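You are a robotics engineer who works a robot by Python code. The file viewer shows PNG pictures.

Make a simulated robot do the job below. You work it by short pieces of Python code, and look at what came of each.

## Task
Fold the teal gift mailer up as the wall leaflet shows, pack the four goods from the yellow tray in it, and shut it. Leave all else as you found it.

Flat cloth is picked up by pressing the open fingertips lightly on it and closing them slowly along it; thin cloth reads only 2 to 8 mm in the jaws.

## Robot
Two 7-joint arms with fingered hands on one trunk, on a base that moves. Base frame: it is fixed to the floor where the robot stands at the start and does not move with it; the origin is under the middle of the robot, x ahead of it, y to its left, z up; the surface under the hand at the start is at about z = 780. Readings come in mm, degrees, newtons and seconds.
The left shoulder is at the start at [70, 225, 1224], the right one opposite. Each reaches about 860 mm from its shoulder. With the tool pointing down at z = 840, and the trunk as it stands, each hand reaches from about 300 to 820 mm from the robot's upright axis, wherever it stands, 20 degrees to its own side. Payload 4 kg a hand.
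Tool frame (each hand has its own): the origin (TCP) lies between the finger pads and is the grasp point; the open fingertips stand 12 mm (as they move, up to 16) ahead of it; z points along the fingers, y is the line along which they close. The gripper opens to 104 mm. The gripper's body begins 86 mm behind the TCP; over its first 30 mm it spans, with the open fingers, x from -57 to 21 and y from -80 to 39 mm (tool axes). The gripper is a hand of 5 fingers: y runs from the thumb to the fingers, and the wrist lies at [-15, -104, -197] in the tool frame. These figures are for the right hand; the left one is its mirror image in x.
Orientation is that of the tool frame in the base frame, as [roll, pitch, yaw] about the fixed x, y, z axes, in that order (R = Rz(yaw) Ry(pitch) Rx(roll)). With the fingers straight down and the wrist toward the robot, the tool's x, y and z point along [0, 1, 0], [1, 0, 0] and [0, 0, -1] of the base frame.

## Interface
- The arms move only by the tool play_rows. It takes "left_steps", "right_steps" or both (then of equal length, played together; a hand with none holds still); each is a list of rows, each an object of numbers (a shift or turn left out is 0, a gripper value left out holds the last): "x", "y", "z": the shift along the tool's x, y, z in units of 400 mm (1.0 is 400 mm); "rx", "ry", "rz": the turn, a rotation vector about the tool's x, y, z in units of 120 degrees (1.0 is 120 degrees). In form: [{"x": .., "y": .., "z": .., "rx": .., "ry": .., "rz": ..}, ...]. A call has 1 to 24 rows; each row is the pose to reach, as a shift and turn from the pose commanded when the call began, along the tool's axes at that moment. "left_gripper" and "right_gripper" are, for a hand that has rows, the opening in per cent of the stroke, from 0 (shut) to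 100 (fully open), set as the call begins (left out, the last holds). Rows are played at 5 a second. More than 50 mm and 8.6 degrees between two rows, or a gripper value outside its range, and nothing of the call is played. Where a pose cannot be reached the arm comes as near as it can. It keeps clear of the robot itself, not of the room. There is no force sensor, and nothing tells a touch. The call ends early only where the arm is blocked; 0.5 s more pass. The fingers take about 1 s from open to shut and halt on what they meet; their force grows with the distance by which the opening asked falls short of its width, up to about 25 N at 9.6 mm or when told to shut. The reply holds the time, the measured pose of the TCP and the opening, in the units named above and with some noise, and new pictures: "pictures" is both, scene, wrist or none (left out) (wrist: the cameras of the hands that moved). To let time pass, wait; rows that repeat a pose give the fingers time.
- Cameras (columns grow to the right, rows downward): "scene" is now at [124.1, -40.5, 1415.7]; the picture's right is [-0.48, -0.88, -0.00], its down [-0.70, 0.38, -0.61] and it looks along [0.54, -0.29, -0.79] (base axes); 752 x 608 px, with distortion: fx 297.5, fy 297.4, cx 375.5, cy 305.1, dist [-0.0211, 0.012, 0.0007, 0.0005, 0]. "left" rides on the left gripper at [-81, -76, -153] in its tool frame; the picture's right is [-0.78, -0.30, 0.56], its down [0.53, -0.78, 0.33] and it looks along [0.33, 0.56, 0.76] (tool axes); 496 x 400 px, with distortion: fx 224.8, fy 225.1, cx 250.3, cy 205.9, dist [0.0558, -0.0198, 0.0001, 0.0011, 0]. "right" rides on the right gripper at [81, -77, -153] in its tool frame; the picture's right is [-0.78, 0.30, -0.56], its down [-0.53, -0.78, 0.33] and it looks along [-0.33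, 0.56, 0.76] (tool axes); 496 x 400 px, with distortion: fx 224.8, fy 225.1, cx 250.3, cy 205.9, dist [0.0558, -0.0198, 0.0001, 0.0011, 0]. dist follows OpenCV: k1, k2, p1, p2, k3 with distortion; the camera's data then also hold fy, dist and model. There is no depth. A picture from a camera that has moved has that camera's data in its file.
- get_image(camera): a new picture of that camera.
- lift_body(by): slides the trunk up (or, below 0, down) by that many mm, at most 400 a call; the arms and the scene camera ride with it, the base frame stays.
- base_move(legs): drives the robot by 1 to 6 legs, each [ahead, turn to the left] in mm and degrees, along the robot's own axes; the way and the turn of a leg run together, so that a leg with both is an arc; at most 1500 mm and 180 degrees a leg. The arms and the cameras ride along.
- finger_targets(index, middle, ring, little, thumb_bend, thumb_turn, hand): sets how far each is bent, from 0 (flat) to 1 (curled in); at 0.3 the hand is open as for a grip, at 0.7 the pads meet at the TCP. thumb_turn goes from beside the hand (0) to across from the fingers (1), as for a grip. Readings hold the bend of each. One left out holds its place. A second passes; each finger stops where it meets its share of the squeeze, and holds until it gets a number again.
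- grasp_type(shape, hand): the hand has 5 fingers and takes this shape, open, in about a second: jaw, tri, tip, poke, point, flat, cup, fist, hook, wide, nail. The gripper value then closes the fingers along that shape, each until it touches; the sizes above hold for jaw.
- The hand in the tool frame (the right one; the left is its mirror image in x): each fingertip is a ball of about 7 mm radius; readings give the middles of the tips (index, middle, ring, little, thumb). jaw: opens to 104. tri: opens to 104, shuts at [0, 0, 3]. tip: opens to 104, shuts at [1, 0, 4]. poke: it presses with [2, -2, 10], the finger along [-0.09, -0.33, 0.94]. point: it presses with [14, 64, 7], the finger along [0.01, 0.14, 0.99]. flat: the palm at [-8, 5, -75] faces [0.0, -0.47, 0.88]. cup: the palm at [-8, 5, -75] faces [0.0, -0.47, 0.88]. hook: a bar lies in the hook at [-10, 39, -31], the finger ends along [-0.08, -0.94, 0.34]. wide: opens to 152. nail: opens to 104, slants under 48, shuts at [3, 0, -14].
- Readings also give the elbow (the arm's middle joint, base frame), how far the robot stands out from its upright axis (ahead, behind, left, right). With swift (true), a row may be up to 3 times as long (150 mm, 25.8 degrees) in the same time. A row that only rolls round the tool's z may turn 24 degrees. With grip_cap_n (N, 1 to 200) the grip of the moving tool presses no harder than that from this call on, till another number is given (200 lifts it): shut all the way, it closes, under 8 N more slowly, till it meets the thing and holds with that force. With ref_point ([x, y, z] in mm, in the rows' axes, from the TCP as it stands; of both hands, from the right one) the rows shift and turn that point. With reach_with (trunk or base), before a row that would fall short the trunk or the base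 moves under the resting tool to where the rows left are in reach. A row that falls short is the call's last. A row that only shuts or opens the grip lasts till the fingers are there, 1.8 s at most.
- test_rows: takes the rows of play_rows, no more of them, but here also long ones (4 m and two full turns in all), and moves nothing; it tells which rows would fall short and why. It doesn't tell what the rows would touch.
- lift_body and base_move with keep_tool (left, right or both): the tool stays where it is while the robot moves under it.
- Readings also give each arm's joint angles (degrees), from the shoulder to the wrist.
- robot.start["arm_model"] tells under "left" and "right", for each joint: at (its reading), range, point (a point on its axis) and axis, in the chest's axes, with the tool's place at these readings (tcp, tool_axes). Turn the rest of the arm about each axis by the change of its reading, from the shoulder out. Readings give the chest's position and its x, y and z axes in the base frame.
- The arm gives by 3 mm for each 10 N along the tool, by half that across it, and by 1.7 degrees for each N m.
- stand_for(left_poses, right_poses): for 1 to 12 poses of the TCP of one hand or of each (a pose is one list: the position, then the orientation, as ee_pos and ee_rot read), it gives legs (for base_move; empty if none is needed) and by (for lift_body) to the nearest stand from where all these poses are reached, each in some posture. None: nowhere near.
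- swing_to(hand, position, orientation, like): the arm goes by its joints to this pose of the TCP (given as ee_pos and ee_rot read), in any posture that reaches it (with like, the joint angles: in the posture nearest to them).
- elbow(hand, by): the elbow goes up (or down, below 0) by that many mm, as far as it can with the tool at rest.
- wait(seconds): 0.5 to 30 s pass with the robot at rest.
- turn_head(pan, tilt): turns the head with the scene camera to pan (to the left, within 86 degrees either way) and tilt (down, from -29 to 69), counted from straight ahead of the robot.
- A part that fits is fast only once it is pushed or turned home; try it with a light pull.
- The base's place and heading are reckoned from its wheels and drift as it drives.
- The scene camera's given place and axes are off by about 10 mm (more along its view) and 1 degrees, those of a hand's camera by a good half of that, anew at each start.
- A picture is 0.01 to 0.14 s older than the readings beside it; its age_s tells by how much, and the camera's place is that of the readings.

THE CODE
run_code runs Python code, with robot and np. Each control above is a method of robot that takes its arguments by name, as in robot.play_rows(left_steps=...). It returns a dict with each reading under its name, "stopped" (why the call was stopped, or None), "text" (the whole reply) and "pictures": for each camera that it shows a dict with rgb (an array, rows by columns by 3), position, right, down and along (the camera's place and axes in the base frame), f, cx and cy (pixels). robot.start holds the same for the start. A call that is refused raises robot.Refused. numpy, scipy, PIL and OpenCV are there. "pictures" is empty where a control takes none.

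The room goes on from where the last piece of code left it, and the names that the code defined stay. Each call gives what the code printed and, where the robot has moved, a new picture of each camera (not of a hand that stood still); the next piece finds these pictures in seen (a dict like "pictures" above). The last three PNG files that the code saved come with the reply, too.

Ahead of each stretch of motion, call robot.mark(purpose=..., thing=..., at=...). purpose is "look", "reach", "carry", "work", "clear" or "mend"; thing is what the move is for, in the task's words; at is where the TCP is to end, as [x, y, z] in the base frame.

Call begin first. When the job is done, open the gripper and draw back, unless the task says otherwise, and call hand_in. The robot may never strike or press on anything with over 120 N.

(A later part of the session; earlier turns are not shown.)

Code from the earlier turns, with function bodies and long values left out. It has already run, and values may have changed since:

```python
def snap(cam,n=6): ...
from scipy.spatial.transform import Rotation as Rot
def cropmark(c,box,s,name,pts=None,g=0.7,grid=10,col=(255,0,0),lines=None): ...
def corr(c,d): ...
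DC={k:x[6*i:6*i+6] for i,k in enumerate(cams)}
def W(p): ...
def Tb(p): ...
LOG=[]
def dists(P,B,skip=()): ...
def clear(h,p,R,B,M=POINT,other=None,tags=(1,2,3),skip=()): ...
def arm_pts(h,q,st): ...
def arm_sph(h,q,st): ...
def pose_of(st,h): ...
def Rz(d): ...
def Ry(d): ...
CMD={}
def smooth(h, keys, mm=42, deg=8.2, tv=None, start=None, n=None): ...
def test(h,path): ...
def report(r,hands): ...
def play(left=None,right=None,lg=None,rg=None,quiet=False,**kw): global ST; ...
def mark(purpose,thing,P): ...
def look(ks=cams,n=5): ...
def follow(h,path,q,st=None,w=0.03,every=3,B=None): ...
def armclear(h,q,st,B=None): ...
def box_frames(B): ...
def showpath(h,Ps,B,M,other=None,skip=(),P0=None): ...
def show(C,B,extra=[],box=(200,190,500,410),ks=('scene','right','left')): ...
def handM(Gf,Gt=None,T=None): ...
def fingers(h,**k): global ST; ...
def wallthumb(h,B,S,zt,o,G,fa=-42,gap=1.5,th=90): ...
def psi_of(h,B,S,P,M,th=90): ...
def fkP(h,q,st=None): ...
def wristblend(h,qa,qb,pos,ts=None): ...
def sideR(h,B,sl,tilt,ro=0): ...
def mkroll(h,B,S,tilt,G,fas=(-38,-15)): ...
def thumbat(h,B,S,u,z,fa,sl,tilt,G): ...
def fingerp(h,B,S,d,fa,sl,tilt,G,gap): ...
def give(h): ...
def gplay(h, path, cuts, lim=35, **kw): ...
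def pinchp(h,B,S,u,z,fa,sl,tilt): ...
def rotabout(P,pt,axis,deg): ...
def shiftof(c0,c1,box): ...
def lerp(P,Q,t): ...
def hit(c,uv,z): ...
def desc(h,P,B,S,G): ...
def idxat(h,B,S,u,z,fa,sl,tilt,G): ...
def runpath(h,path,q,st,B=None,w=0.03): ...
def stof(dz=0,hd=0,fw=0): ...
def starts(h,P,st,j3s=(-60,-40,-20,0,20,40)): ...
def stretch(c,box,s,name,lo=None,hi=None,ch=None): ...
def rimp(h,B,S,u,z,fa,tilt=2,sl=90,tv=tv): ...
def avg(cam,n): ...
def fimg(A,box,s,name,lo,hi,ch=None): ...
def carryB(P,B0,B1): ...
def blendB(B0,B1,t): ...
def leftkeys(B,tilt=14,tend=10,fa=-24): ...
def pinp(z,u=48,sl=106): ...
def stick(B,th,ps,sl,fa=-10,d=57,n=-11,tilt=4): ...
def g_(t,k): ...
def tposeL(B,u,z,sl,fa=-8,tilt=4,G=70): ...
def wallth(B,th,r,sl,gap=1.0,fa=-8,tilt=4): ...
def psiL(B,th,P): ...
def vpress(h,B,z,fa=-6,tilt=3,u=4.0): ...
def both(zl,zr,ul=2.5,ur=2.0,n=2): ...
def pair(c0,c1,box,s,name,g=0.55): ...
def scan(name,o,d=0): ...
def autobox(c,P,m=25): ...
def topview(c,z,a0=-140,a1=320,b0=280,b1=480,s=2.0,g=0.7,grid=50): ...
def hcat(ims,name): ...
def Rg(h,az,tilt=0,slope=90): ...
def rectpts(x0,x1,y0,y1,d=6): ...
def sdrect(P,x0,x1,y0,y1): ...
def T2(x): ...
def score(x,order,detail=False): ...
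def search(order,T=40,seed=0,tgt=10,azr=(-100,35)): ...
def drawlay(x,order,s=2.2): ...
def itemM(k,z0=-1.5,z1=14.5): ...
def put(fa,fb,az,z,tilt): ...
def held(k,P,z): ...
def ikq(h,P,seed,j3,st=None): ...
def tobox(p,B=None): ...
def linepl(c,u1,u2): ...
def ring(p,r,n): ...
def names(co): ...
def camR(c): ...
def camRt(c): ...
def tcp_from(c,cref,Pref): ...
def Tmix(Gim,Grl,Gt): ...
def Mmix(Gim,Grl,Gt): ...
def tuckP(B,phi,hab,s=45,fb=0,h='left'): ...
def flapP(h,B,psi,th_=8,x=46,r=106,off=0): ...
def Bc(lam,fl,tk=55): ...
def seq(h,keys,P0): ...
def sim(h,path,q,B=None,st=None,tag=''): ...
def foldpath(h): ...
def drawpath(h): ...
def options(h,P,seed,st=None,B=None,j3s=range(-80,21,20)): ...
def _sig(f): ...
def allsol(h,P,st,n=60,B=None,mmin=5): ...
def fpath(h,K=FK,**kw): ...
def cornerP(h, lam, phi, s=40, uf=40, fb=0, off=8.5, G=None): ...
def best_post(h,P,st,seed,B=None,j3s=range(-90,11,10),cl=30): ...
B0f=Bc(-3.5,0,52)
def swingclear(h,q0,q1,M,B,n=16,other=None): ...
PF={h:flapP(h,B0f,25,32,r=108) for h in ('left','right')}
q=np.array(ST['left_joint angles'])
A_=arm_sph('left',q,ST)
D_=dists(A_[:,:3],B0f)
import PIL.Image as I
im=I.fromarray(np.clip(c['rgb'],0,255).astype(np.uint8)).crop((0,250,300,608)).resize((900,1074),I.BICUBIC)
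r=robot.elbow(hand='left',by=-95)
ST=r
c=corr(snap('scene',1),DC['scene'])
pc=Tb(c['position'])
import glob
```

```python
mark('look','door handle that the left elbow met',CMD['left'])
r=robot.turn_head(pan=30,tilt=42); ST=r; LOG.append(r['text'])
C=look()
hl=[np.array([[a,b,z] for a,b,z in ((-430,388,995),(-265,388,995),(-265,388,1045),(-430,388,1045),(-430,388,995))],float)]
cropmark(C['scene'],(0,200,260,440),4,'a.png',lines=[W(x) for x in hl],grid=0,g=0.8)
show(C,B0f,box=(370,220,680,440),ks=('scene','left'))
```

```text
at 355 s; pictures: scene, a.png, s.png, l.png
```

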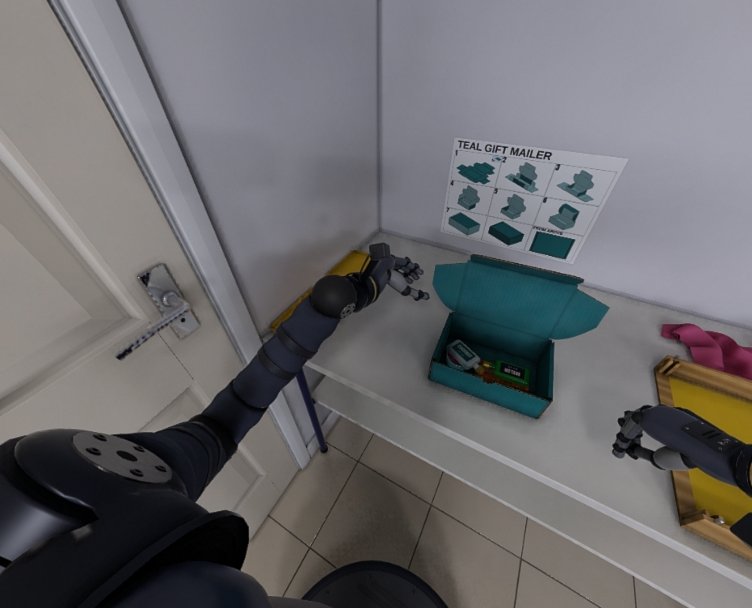

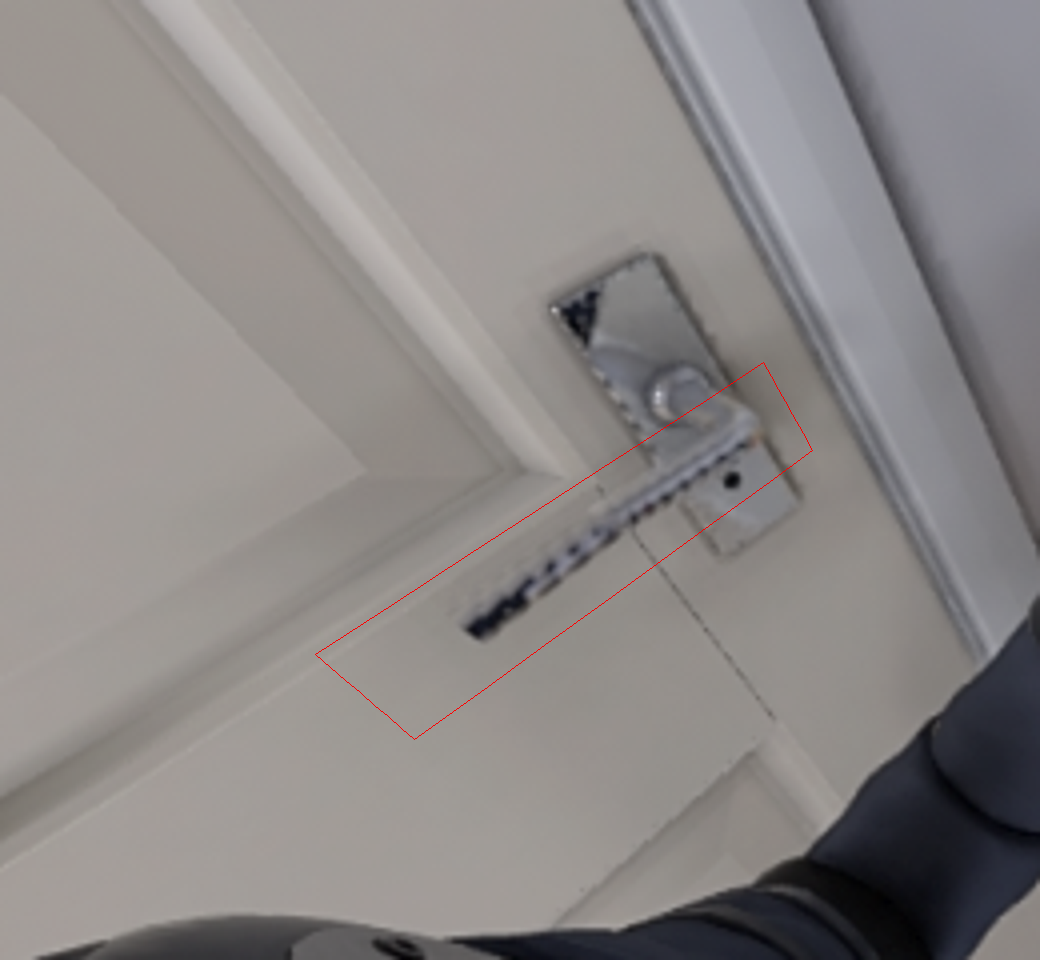

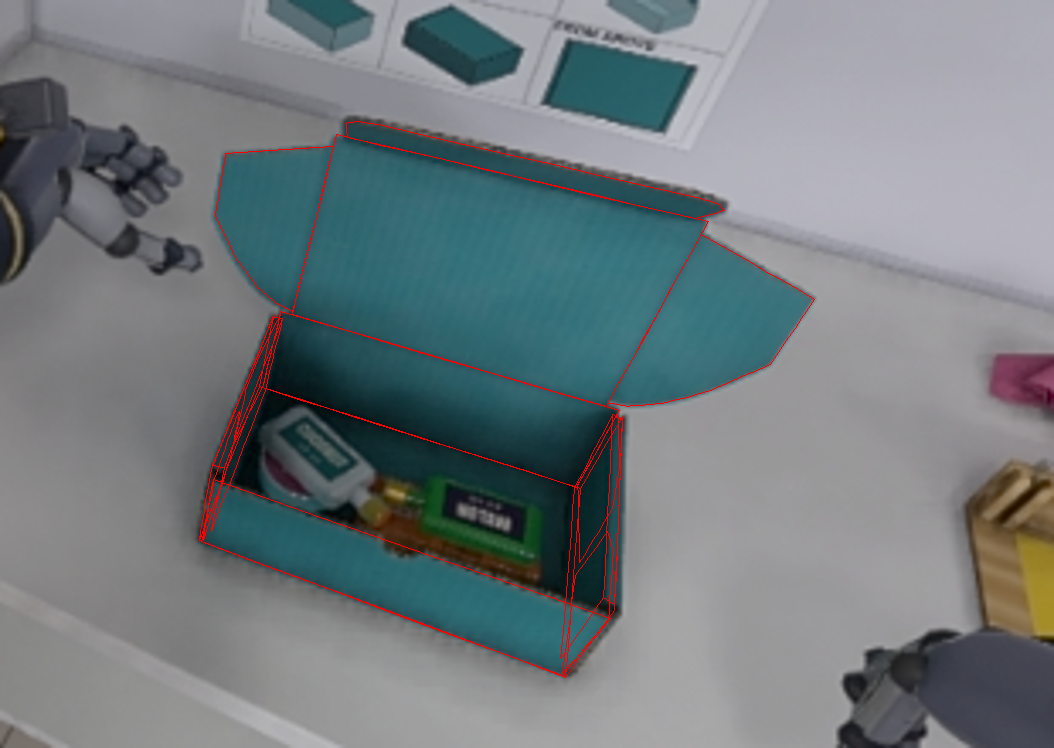

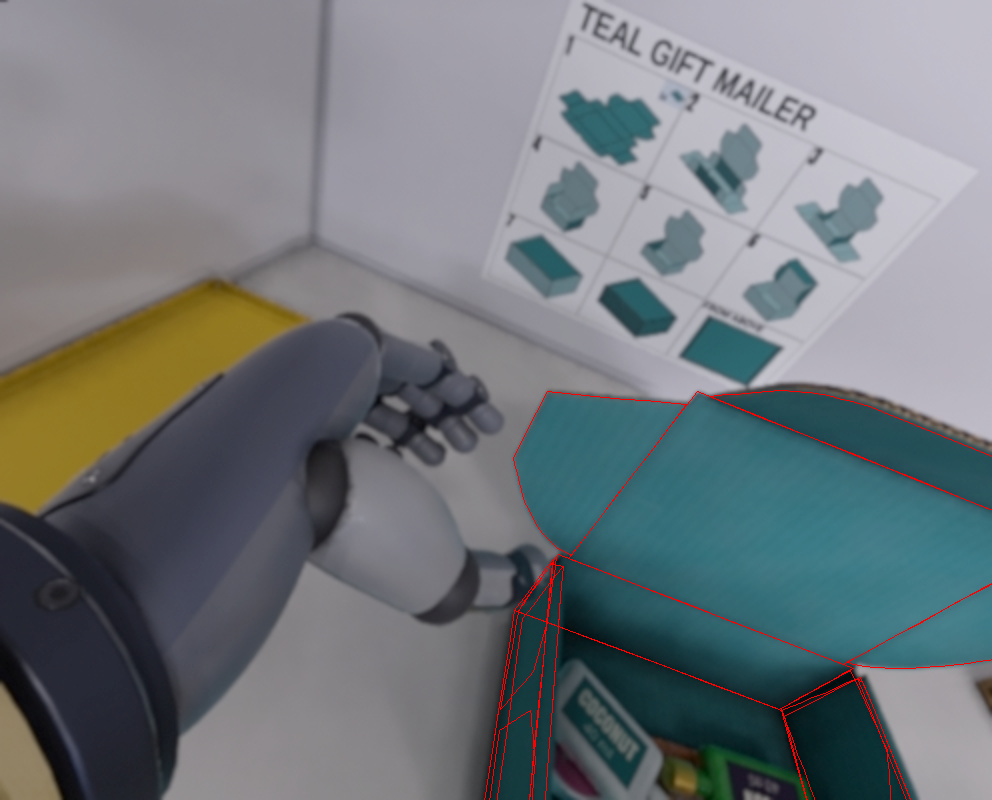

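```python
def avgpose(h,n=6):
    ps=[];Rs=[]
    for _ in range(n):
        r=robot.get_image(camera=h)
        if h+'_ee_pos' in r: p,R=pose_of(r,h); ps.append(p); Rs.append(R)
    if not ps: return pose_of(ST,h)
    return np.mean(ps,0),Rot.from_matrix(np.array(Rs)).mean().as_matrix()
for h in ('left','right'):
    P_=avgpose(h); print(h,P_[0].round(1),CMD[h][0].round(1)); CMD[h]=P_
FK=[(-3.5,0,25,32),(-3.5,14,31,32),(-3.5,28,38,31),(-3.5,42,45,30),(-3.5,56,51,28),(-3.5,70,57,26),(-3.5,84,62,24),(0,100,66,22),(12,100,66,19),(25,100,66,16),(38,100,65,13),(50,97,63,11)]
pl=fpath('left',FK,r=108); pr=fpath('right',FK,r=108)
k1=(PF['right'][0]-PF['right'][1][:,2]*40,PF['right'][1])
mid=lerp(CMD['right'],PF['right'],0.6); mid=(np.array([30,-295,965.]),mid[1])
pR=smooth('right',[mid,k1,PF['right']],mm=42,deg=8.3)
showpath('right',pR,B0f,handM(66))
q1,_=follow('right',pR,np.array(ST['right_joint angles']),B=B0f,every=2); follow('right',pr[1:],q1,every=2)
print(test('right',pR+pr[1:]))
```

```text
left [ 28.9  92.6 960.5] [ 26.5  93.7 958.4]
right [-106.  -307.4  874.2] [-106.5 -307.2  876.2]
   0 [ -89. -307.  888.] d 22 5.6 [(80.4, 'outR', 0), (80.6, 'front', 0)]
   1 [ -66. -306.  907.] d 30 8.0 [(88.8, 'outR', 0), (88.9, 'rimR', 0)]
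   2 [ -43. -305.  924.] d 28 8.0 [(102.0, 'outR', 0), (102.0, 'rimR', 0)]
   3 [ -22. -302.  938.] d 26 8.0 [(95.9, 'dustR', 1), (114.6, 'outR', 0)]
   4 [  -1. -300.  951.] d 24 8.0 [(81.3, 'dustR', 1), (123.5, 'tuck', 1)]
   5 [  19. -297.  961.] d 23 8.0 [(67.9, 'dustR', 1), (112.5, 'lid', 0)]
   6 [  39. -293.  968.] d 21 8.0 [(52.7, 'dustR', 0), (103.4, 'lid', 0)]
   7 [  58. -289.  975.] d 21 8.0 [(39.1, 'dustR', 0), (96.3, 'lid', 0)]
   8 [  76. -282.  981.] d 20 8.0 [(29.9, 'dustR', 0), (90.5, 'lid', 0)]
   9 [  92. -273.  984.] d 19 8.0 [(25.4, 'dustR', 0), (84.8, 'lid', 0)]
   10 [ 108. -254.  980.] d 24 5.6 [(20.3, 'dustR', 0), (59.0, 'lid', 0)]
   11 [ 115. -232.  964.] d 28 0.0 [(18.5, 'dustR', 0), (36.3, 'lid', 0)]
   0 [ 83.  69. -97. 119.  74. -33.  15.] err 0.0 elbow [-384. -637. 1123.] (143, 'torso')
   2 [ 81.  66. -90. 111.  81. -32.  22.] err 0.0 elbow [-372. -631. 1119.] (142, 'torso')
   4 [ 79.  63. -85. 105.  82. -30.  35.] err 0.0 elbow [-357. -623. 1112.] (141, 'torso')
   6 [ 76.  59. -81. 100.  77. -28.  52.] err 0.0 elbow [-341. -612. 1102.] (139, 'torso')
   8 [ 73.  55. -77.  96.  65. -28.  75.] err 0.0 elbow [-323. -596. 1087.] (135, 'torso')
   10 [ 67.  47. -70.  93.  50. -32.  97.] err 0.0 elbow [-299. -568. 1058.] (128, 'torso')
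   11 [ 65.  43. -69.  90.  45. -32.  99.] err 0.0 elbow [-288. -551. 1043.] (123, 'torso')
   0 [ 60.  43. -63.  97.  32. -41. 110.] err 0.0 elbow [-295. -550. 1024.] (121, 'torso')
   2 [ 51.  37. -55. 106.  11. -61. 125.] err 0.0 elbow [-301. -523.  977.] (109, 'torso')
   4 [ 43.  26. -50. 109.  -7. -75. 131.] err 0.0 elbow [-304. -470.  929.] (88, 'torso')
   6 [ 36.  15. -48. 107. -24. -81. 133.] err 0.0 elbow [-316. -407.  891.] (61, 'torso')
   8 [ 23.  14. -45. 113. -37. -73. 137.] err 0.0 elbow [-381. -403.  849.] (46, 'torso')
   10 [ 10.  14. -41. 112. -48. -58. 144.] err 0.0 elbow [-446. -404.  827.] (36, 'torso')
every row is in reach
at 355 s; pictures: scene
```

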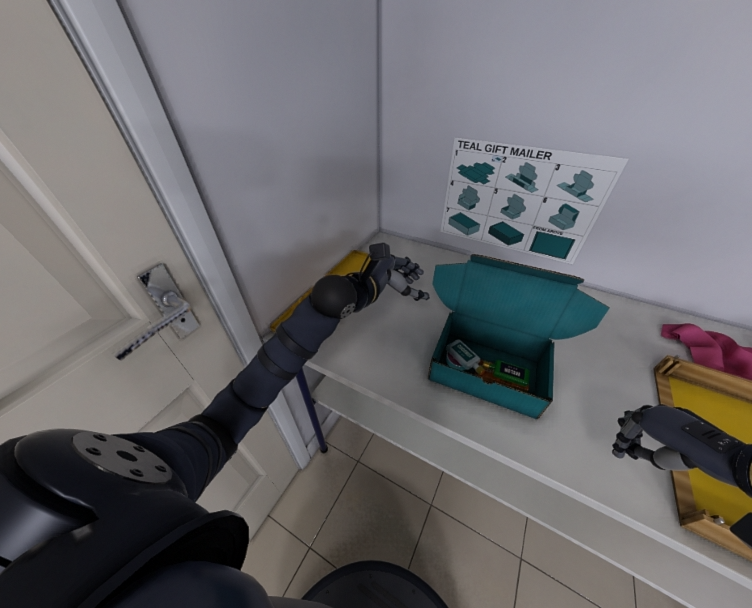

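```python
kl1=(np.array([62,96,969.]),lerp(CMD['left'],PF['left'],0.5)[1]); kl2=(np.array([86,88,972.]),PF['left'][1])
pL=smooth('left',[kl1,kl2,PF['left']],n=12)
showpath('left',pL,B0f,handM(66)); follow('left',pL,np.array(ST['left_joint angles']),B=B0f,every=3)
mark('reach','teal gift mailer: both dust flaps',PF['right'])
play(left=pL[:6],right=pR[:6],rg=50)
print(armclear('left',np.array(ST['left_joint angles']),ST,B0f),ST['stands out'])
eb=Tb(ST['left_elbow'])
if eb[1]<290 and eb[2]<905:
    play(left=pL[6:],right=pR[6:]); print(armclear('left',np.array(ST['left_joint angles']),ST,B0f),ST['stands out'])
C=look()
show(C,B0f,box=(370,220,680,440))
```

```text
0 [ 34.  94. 962.] d 5 0.6 [(30.7, 'dustL', 0), (84.9, 'lid', 0)]
   1 [ 41.  95. 964.] d 7 0.9 [(25.4, 'dustL', 0), (83.2, 'lid', 0)]
   2 [ 48.  96. 966.] d 7 1.0 [(20.4, 'dustL', 0), (81.4, 'lid', 0)]
   3 [ 55.  96. 968.] d 7 1.0 [(16.1, 'dustL', 0), (79.7, 'lid', 0)]
   4 [ 62.  96. 969.] d 7 1.0 [(13.4, 'dustL', 0), (77.7, 'lid', 0)]
   5 [ 69.  95. 970.] d 7 1.2 [(12.1, 'dustL', 0), (72.4, 'lid', 0)]
   6 [ 76.  93. 971.] d 7 1.2 [(12.5, 'dustL', 0), (66.5, 'lid', 0)]
   7 [ 83.  90. 972.] d 7 1.3 [(14.6, 'dustL', 0), (60.3, 'lid', 0)]
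   8 [ 88.  86. 972.] d 7 0.8 [(17.3, 'dustL', 0), (53.7, 'lid', 0)]
   9 [ 92.  80. 969.] d 7 0.0 [(18.8, 'dustL', 0), (46.7, 'lid', 0)]
   10 [ 95.  74. 966.] d 7 0.0 [(19.6, 'dustL', 0), (40.4, 'lid', 0)]
   11 [ 96.  70. 964.] d 5 0.0 [(18.5, 'dustL', 0), (36.3, 'lid', 0)]
   0 [ 18.  30.  -9. 117.  24. -58.  78.] err 0.0 elbow [-400.  276.  876.] (81, 'torso')
   3 [ 23.  31. -10. 111.  30. -58.  76.] err 0.0 elbow [-378.  280.  889.] (86, 'torso')
   6 [ 28.  31. -12. 105.  36. -58.  73.] err 0.0 elbow [-355.  281.  902.] (83, 'handle')
   9 [ 32.  30. -14. 101.  38. -57.  72.] err 0.0 elbow [-338.  273.  908.] (86, 'handle')
   11 [ 32.  29. -16. 100.  36. -57.  72.] err 0.0 elbow [-335.  266.  906.] (88, 'torso')
stopped: None t 356.2 chest z 1144.7
  left tcp [ 68.1  96.1 968.2] off [-1.2  1.  -2. ] 0.1 deg w 51.9 idx [ 99.3 106.9 973.2] thumb [ 41.3  77.5 965. ] elbow [-363.  279.  899.] 
     q [25.7, 31.0, -10.5, 107.1, 34.1, -57.4, 72.8] bend [0.5, 0.51, 0.5, 0.5, 0.5, 1.0]
  right tcp [  20.4 -297.2  962.2] off [ 0.9 -0.5  1.4] 0.4 deg w 51.2 idx [  51.7 -285.8  968.8] thumb [ -13.2 -300.   953.5] elbow [-347. -619. 1128.] 
     q [84.2, 61.3, -91.9, 102.3, 82.1, -25.5, 43.7] bend [0.5, 0.5, 0.5, 0.5, 0.5, 1.0]
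[(87, 'handle'), (88, 'torso')] [693.0, 270.0, 466.0, 573.0]
stopped: None t 358.4 chest z 1143.2
  left tcp [ 96.8  71.1 962.5] off [ 0.4  1.4 -1.2] 0.3 deg w 51.9 idx [128.6  80.8 966.4] thumb [ 69.2  53.5 960.5] elbow [-338.  263.  904.] 
     q [31.4, 27.8, -14.0, 100.0, 35.6, -57.3, 70.7] bend [0.5, 0.51, 0.5, 0.5, 0.5, 1.0]
  right tcp [ 114.7 -231.2  963.7] off [-0.6  0.9 -0. ] 0.3 deg w 51.3 idx [ 148.2 -236.9  966.3] thumb [  83.2 -216.6  963.1] elbow [-285. -557. 1070.] 
     q [71.8, 44.4, -78.6, 90.2, 44.4, -28.7, 106.3] bend [0.5, 0.5, 0.5, 0.5, 0.5, 1.0]
[(86, 'torso'), (100, 'handle')] [754.0, 270.0, 447.0, 516.0]
at 358 s; pictures: scene, right, left, s.png, r.png, l.png
```

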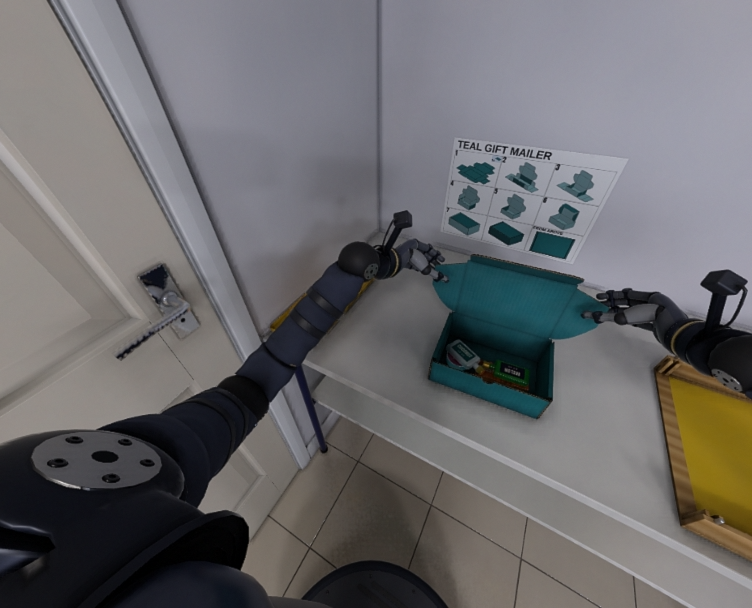

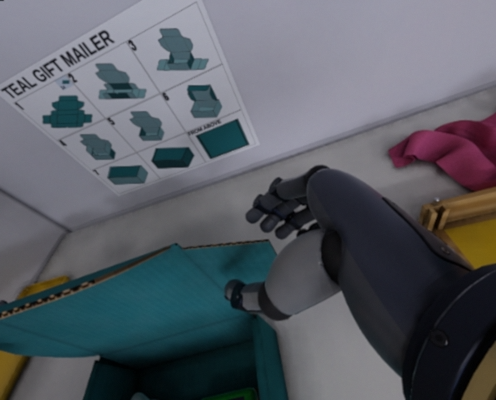

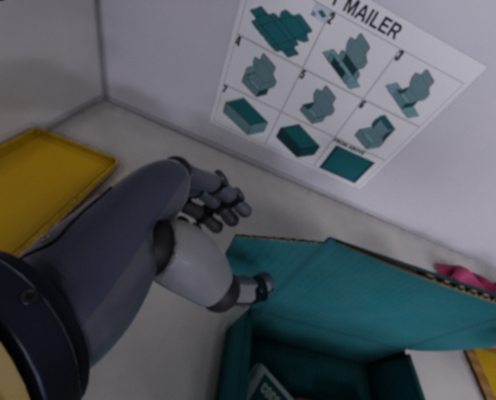

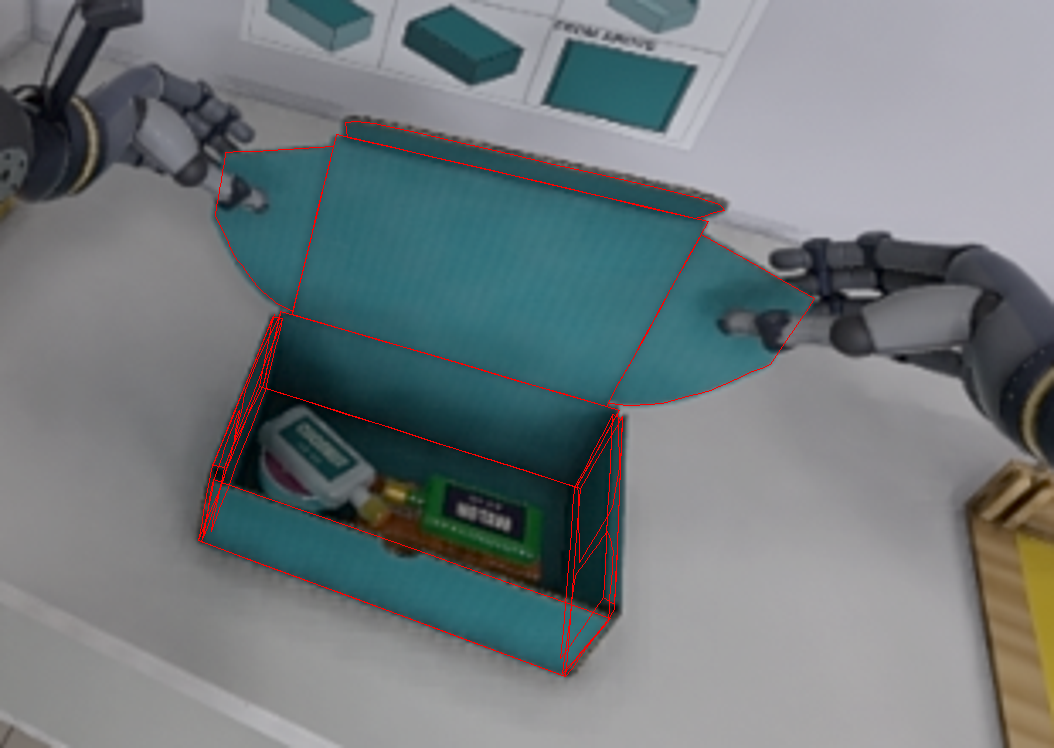

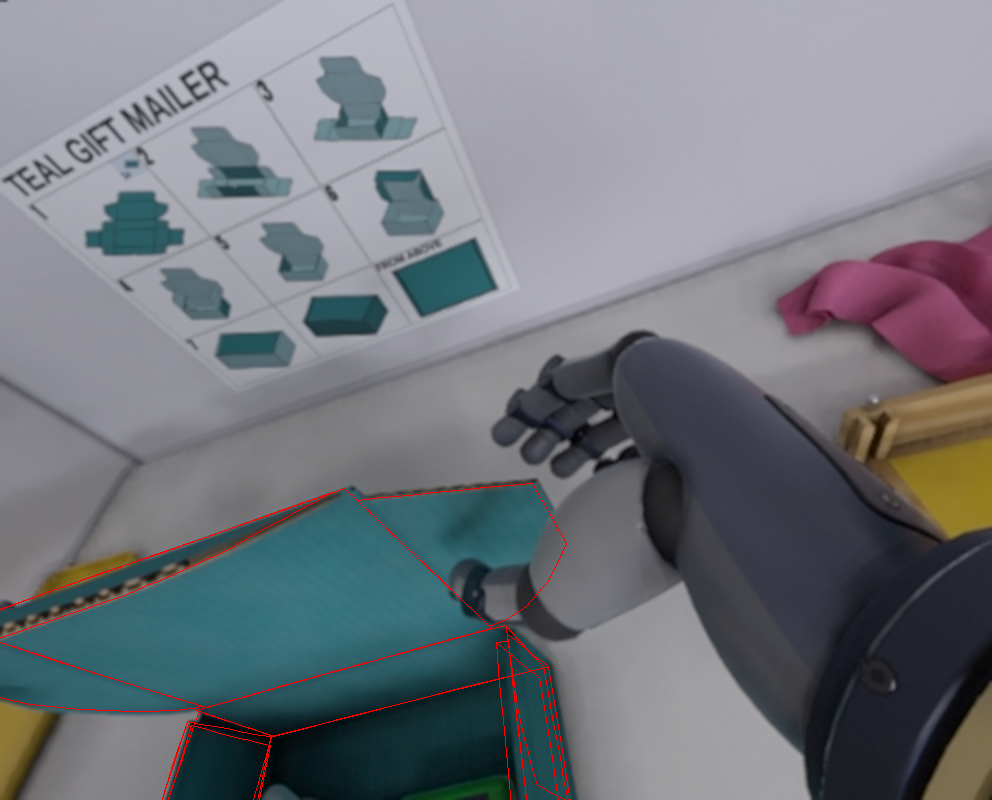

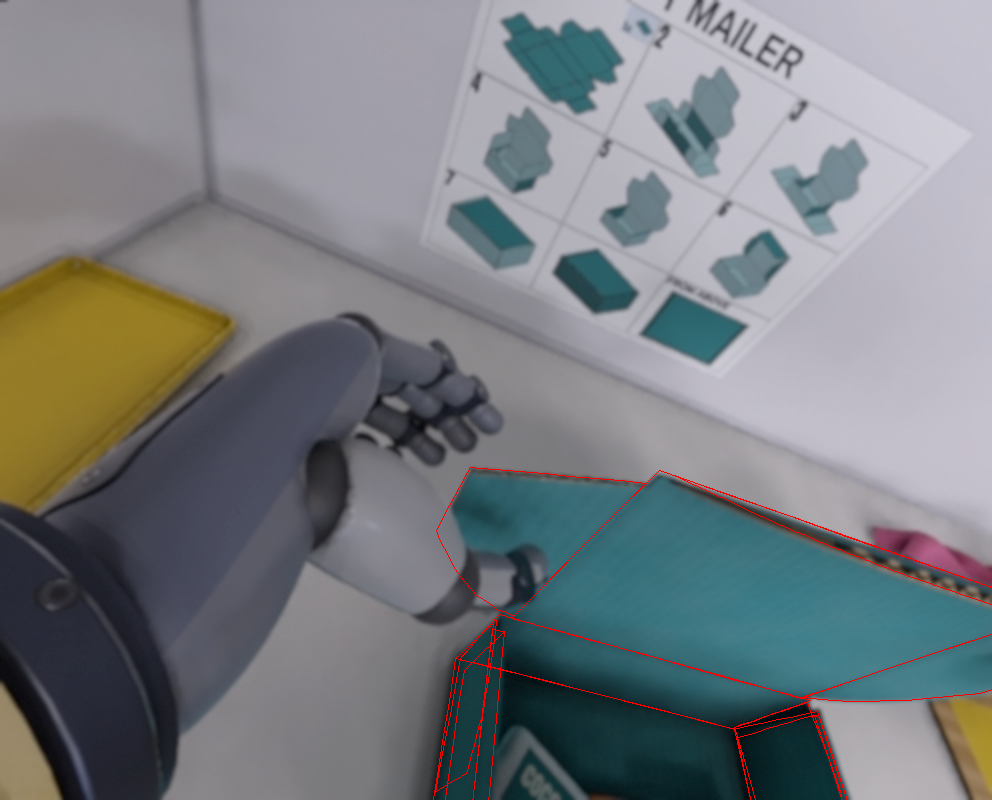

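```python
mark('reach','teal gift mailer: both dust flaps',PF['right'])
fingers('left',index=.73,middle=.73,thumb_bend=.73)
fingers('right',index=.73,middle=.73,thumb_bend=.73)
C=look()
show(C,B0f,box=(370,220,680,440))
```

```text
stopped: None t 359.7 chest z 1143.2
  left tcp [ 96.7  71.5 962.6] off [ 0.4  1.8 -1.1] 0.3 deg w 0.2 idx [106.8  70.7 965.6] thumb [ 93.7  65.9 963.4] elbow [-338.  263.  904.] 
     q [31.4, 27.8, -14.0, 100.0, 35.7, -57.3, 70.6] bend [0.7, 0.68, 0.5, 0.5, 0.71, 1.0]
[[-5.4, 8.5, 3.1], [10.8, 11.1, 3.8], [26.5, 32.6, 0.6], [43.4, 35.1, -11.7], [-2.6, -5.3, 2.5]]
stopped: None t 361.0 chest z 1143.2
  right tcp [ 116.5 -232.8  964.4] off [ 1.2 -0.7  0.7] 0.3 deg w 0.2 idx [ 123.9 -230.4  968.1] thumb [ 110.  -227.6  965.1] elbow [-285. -557. 1070.] 
     q [71.8, 44.5, -78.7, 90.2, 44.5, -28.6, 106.2] bend [0.71, 0.7, 0.5, 0.5, 0.68, 1.0]
[[5.8, 6.0, 2.2], [-11.1, 8.2, 1.5], [-26.9, 33.7, 0.6], [-42.7, 35.4, -11.1], [1.9, -8.0, 1.8]]
at 361 s; pictures: scene, right, left, s.png, r.png, l.png
```

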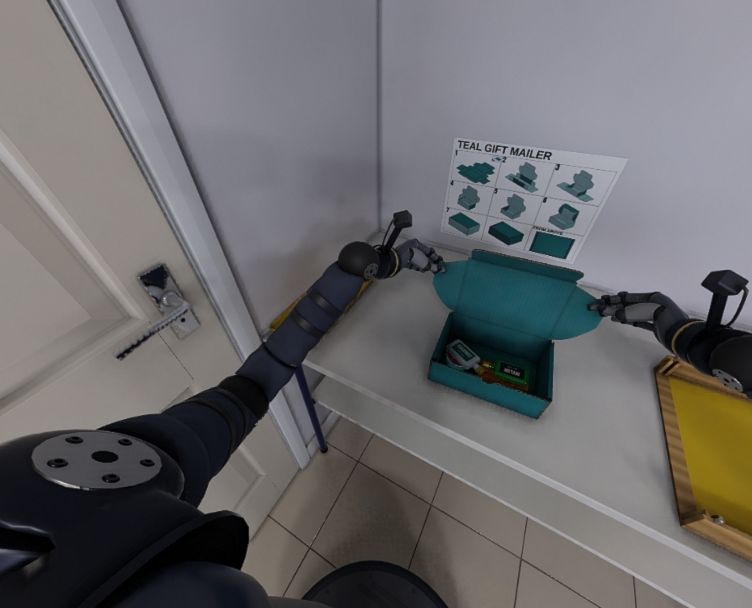

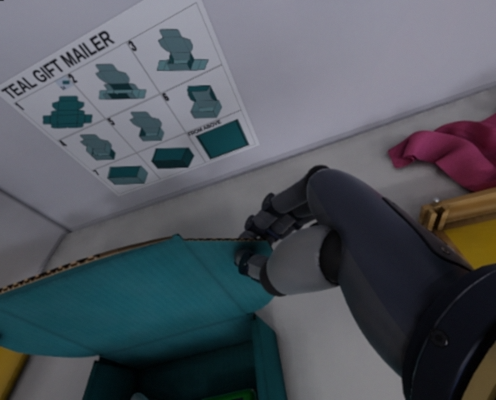

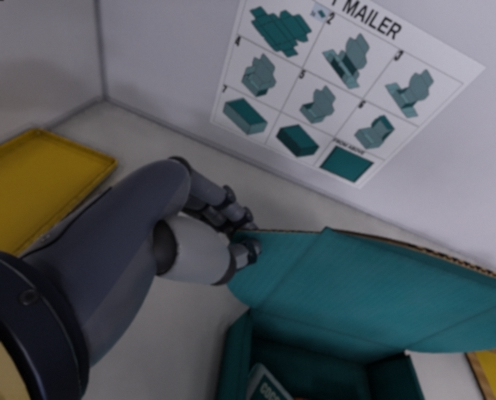

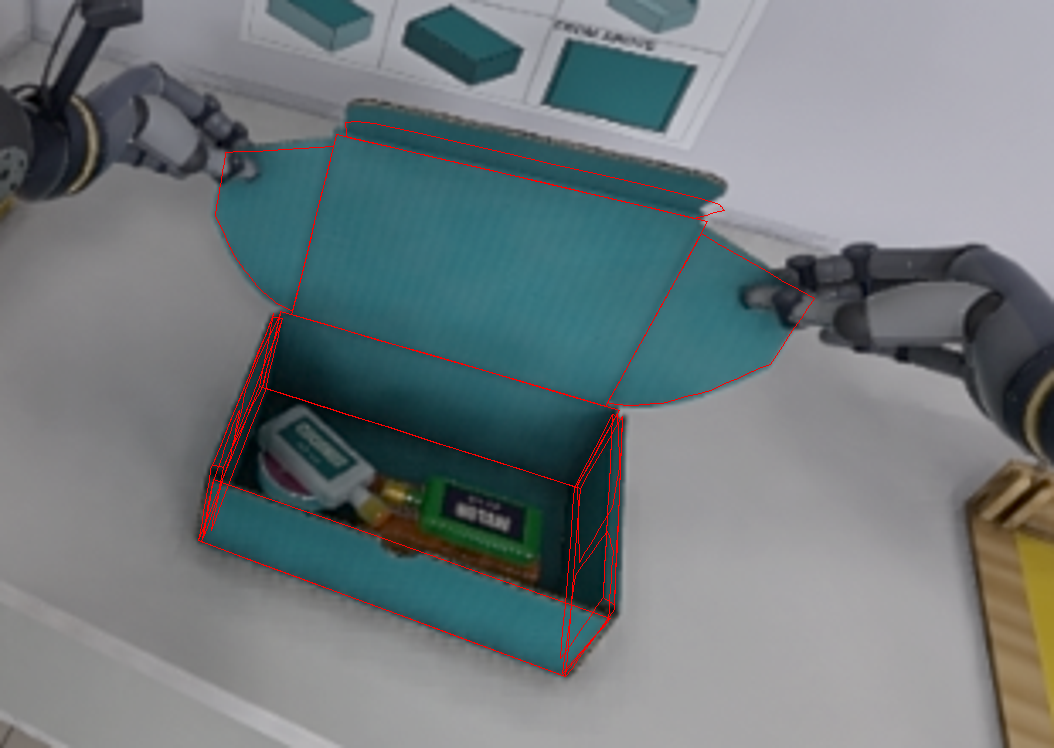

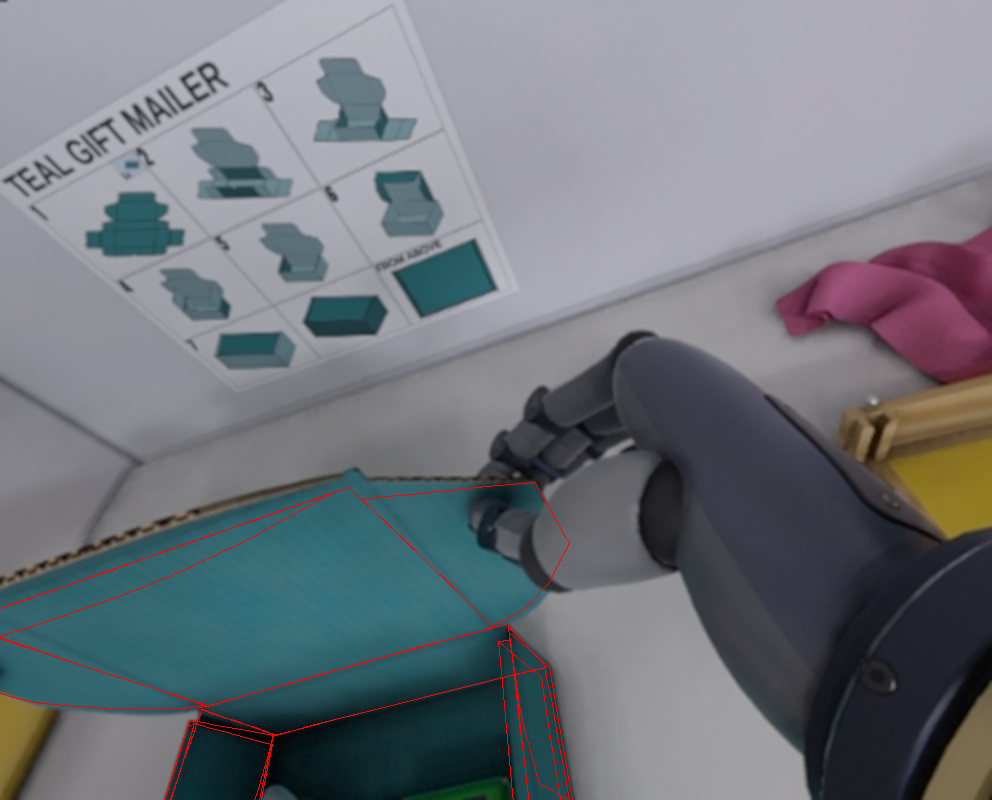

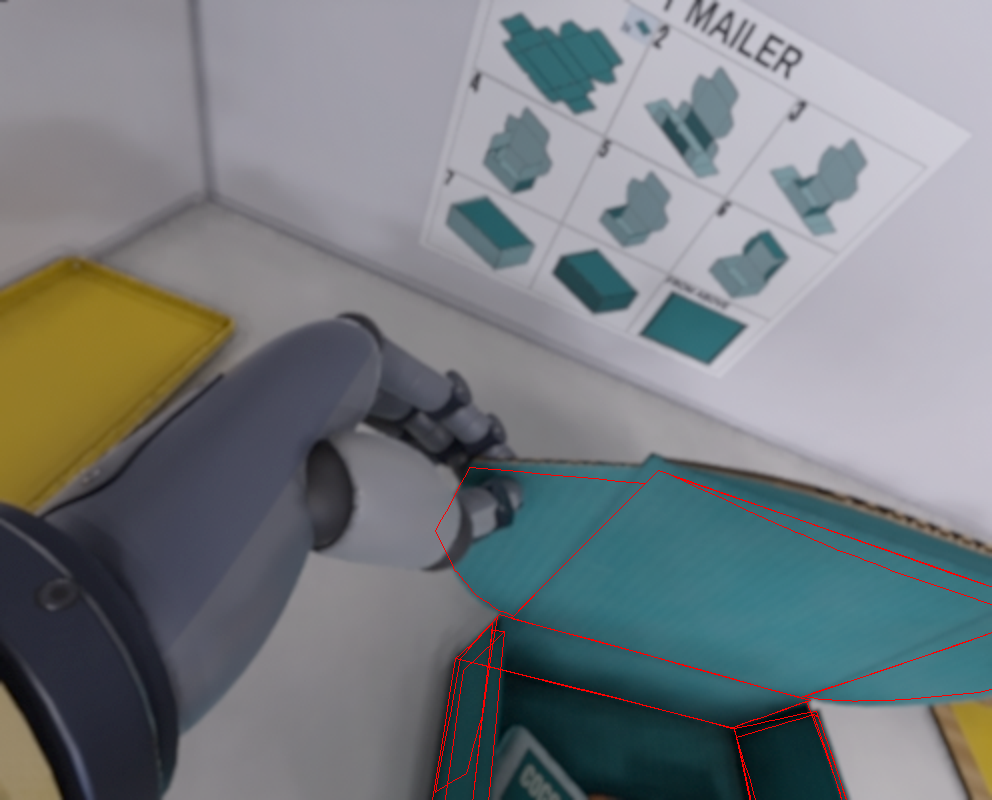

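```python
def tipsW(h): 
    p,R=pose_of(ST,h); return p+np.array(ST[h+'_fingertips'])@R.T
def inpanel(B,n,p):
    R,t=box_frames(B)[n]; return (np.asarray(p)-t)@R
def flapinfo(B):
    for h,n,sg in (('left','dustL',1),('right','dustR',-1)):
        T_=inpanel(B,n,tipsW(h)); print(' ',h,'(r,x,off) idx/mid/thumb',[(round(t[0]-149.7,1),round(sg*t[1]-102.5,1),round(t[2],1)) for t in T_[[0,1,4]].tolist()])
flapinfo(dict(Bc(-6.5,6,52)))
FK1=[(-4,16,31,32),(-4,31,38,31),(-3.5,46,45,30),(-3.5,62,52,28)]
pl1=fpath('left',FK1,r=108,x=45.5); pr1=fpath('right',FK1,r=108,x=45.5)
mark('work','teal gift mailer: fold both dust flaps in',pr1[-1])
play(left=pl1,right=pr1)
print(give('left'),give('right'))
C=look(); B_=Bc(-3.5,58,52); flapinfo(B_)
show(C,B_,box=(370,220,680,440))
```

```text
left (r,x,off) idx/mid/thumb [(112.8, 48.0, -8.2), (98.7, 56.3, -9.7), (108.6, 47.6, 4.1)]
  right (r,x,off) idx/mid/thumb [(114.9, 47.1, -6.0), (100.8, 56.7, -6.5), (110.3, 44.9, 7.6)]
stopped: None t 362.3 chest z 1143.6
  left tcp [ 54.4  45.3 967.2] off [-2.3  3.6  1.2] 0.4 deg w 0.3 idx [ 63.7  49.4 972.1] thumb [ 52.4  39.6 965.6] elbow [-366.  177.  852.] 
     q [22.8, 12.8, -18.5, 115.8, -11.4, -72.4, 100.7] bend [0.7, 0.71, 0.5, 0.5, 0.71, 1.0]
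  right tcp [  71.6 -209.6  966.6] off [-0.9 -0.2  0.6] 0.3 deg w 0.2 idx [  81.8 -212.7  970.8] thumb [  71.2 -205.   967.9] elbow [-282. -522. 1004.] 
     q [58.1, 36.6, -67.8, 108.8, 4.5, -69.6, 142.1] bend [0.7, 0.71, 0.5, 0.5, 0.73, 1.0]
18.04747934009999 4.541951901386088
  left (r,x,off) idx/mid/thumb [(116.0, 46.4, -6.9), (100.1, 54.4, -6.6), (108.9, 51.4, 6.8)]
  right (r,x,off) idx/mid/thumb [(114.9, 43.2, -5.1), (100.8, 51.6, -4.6), (111.3, 47.3, 7.3)]
at 362 s; pictures: scene, right, left, s.png, r.png, l.png
```

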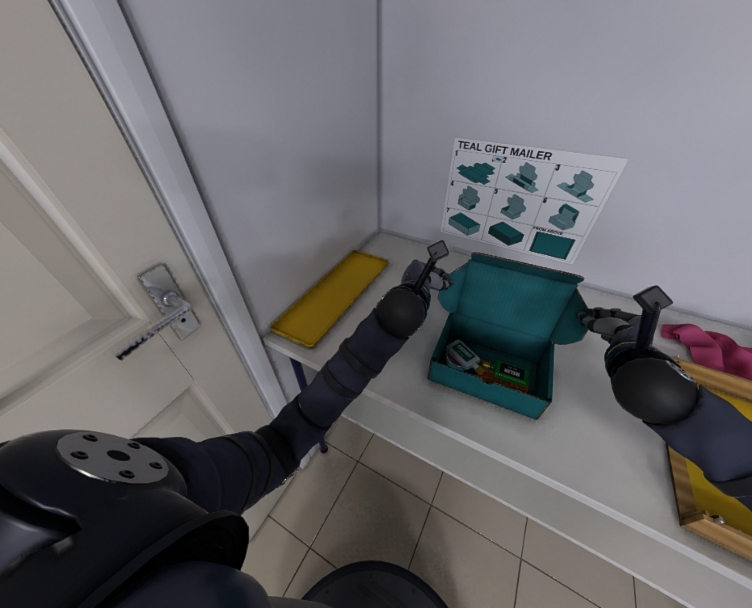

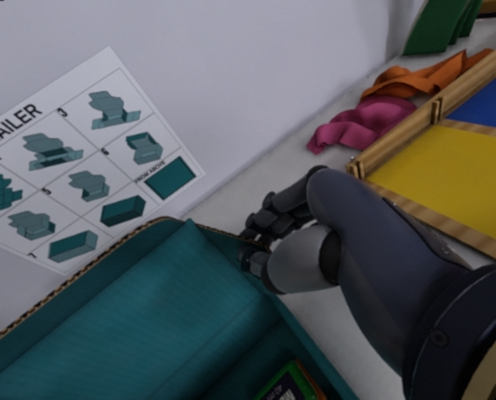

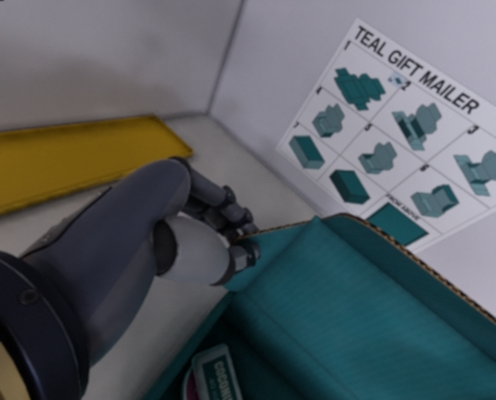

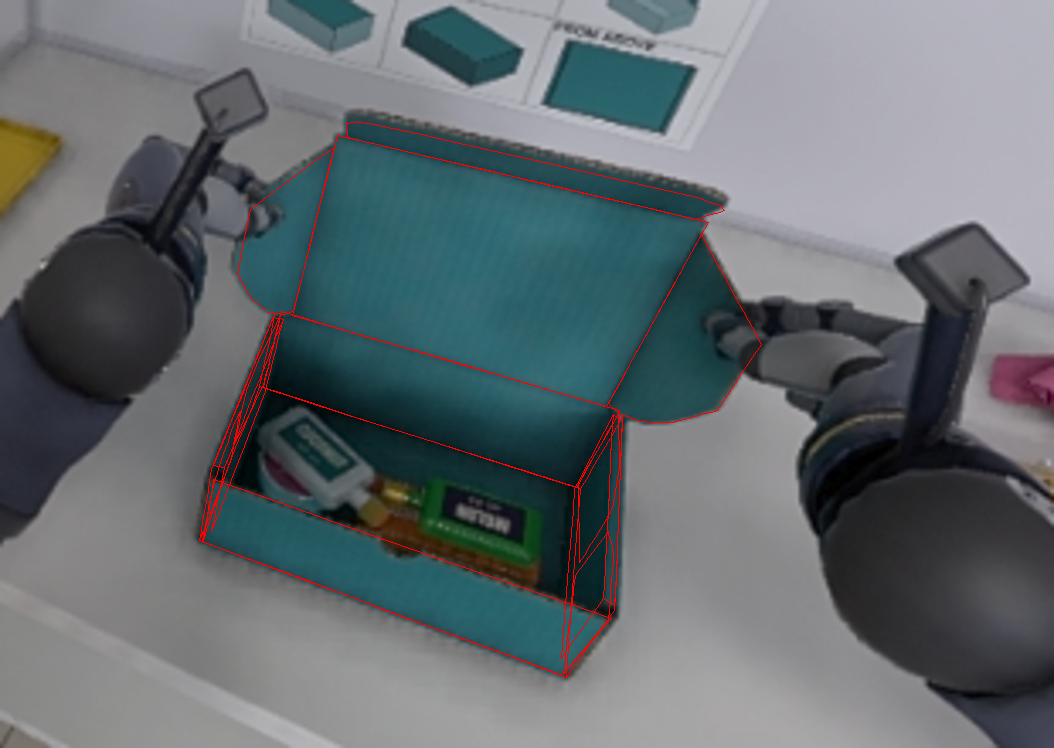

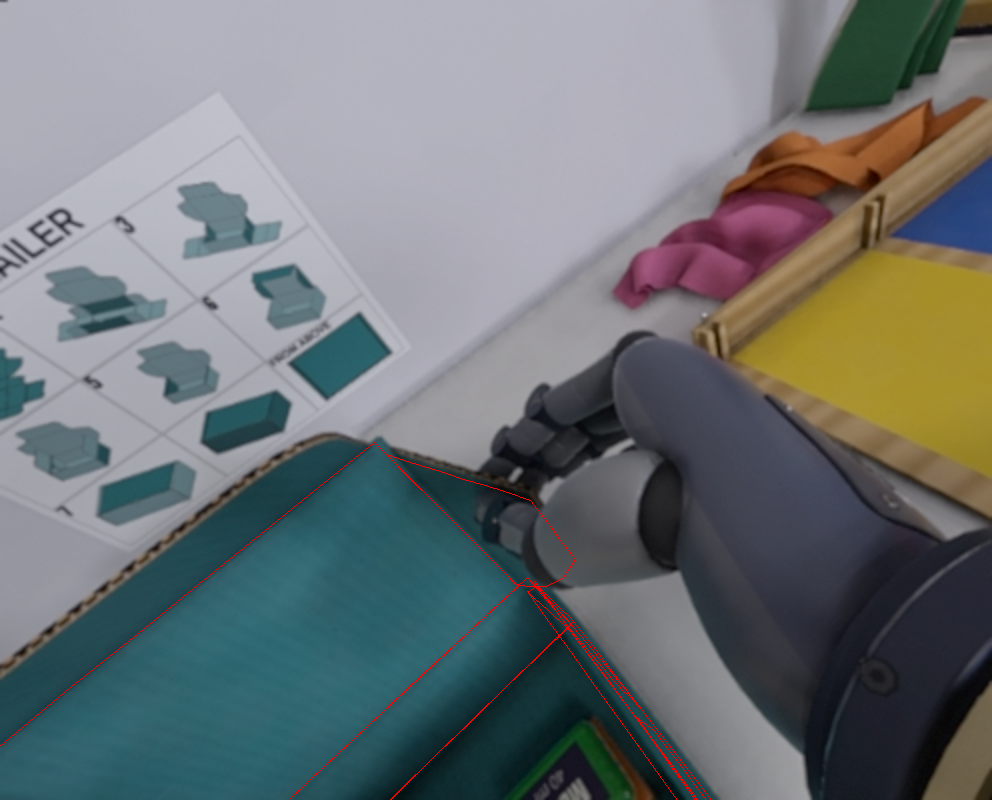

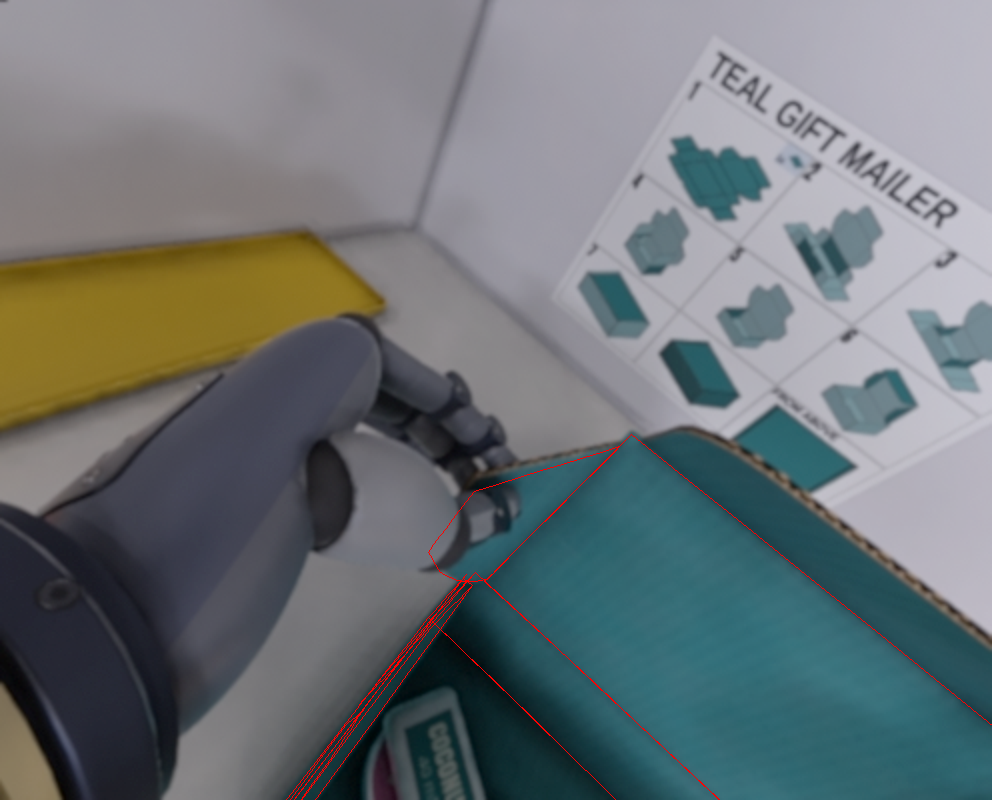

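```python
FK2=[(-3.5,77,58,26),(-2,92,63,24),(3,103,66,22),(12,104,66,19)]
pl2=fpath('left',FK2,r=108,x=46); pr2=fpath('right',FK2,r=108,x=45)
print(test('right',pr2+pr[9:]),test('left',pl2+pl[9:]))
mark('work','teal gift mailer: fold both dust flaps in',pr2[-1])
play(left=pl2,right=pr2)
print(give('left'),give('right'))
C=look(); B_=Bc(11,98,52); flapinfo(B_)
show(C,B_,box=(370,220,680,440))
```

```text
every row is in reach every row is in reach
stopped: None t 363.6 chest z 1141.7
  left tcp [ 23.3  10.8 953. ] off [-2.4  4.1  1.4] 0.7 deg w 1.7 idx [ 30.5  17.3 957.8] thumb [ 22.3   3.7 952.2] elbow [-377.  171.  847.] 
     q [21.4, 12.7, -36.4, 115.9, -37.8, -80.3, 129.6] bend [0.7, 0.71, 0.5, 0.5, 0.68, 1.0]
  right tcp [  38.5 -183.4  956.9] off [ 0.2 -4.8  5.1] 1.1 deg w 1.2 idx [  46.8 -189.4  962. ] thumb [  37.8 -177.   957.9] elbow [-284. -461.  947.] 
     q [48.8, 25.1, -68.5, 110.2, -19.3, -88.3, 154.9] bend [0.7, 0.7, 0.5, 0.5, 0.68, 1.0]
24.32354606438279 42.057805977327114
  left (r,x,off) idx/mid/thumb [(114.0, 42.2, -6.5), (99.7, 51.0, -9.2), (110.2, 53.9, 5.0)]
  right (r,x,off) idx/mid/thumb [(117.4, 38.1, -7.1), (103.5, 45.2, -10.9), (115.0, 48.6, 4.4)]
at 364 s; pictures: scene, right, left, s.png, r.png, l.png
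```

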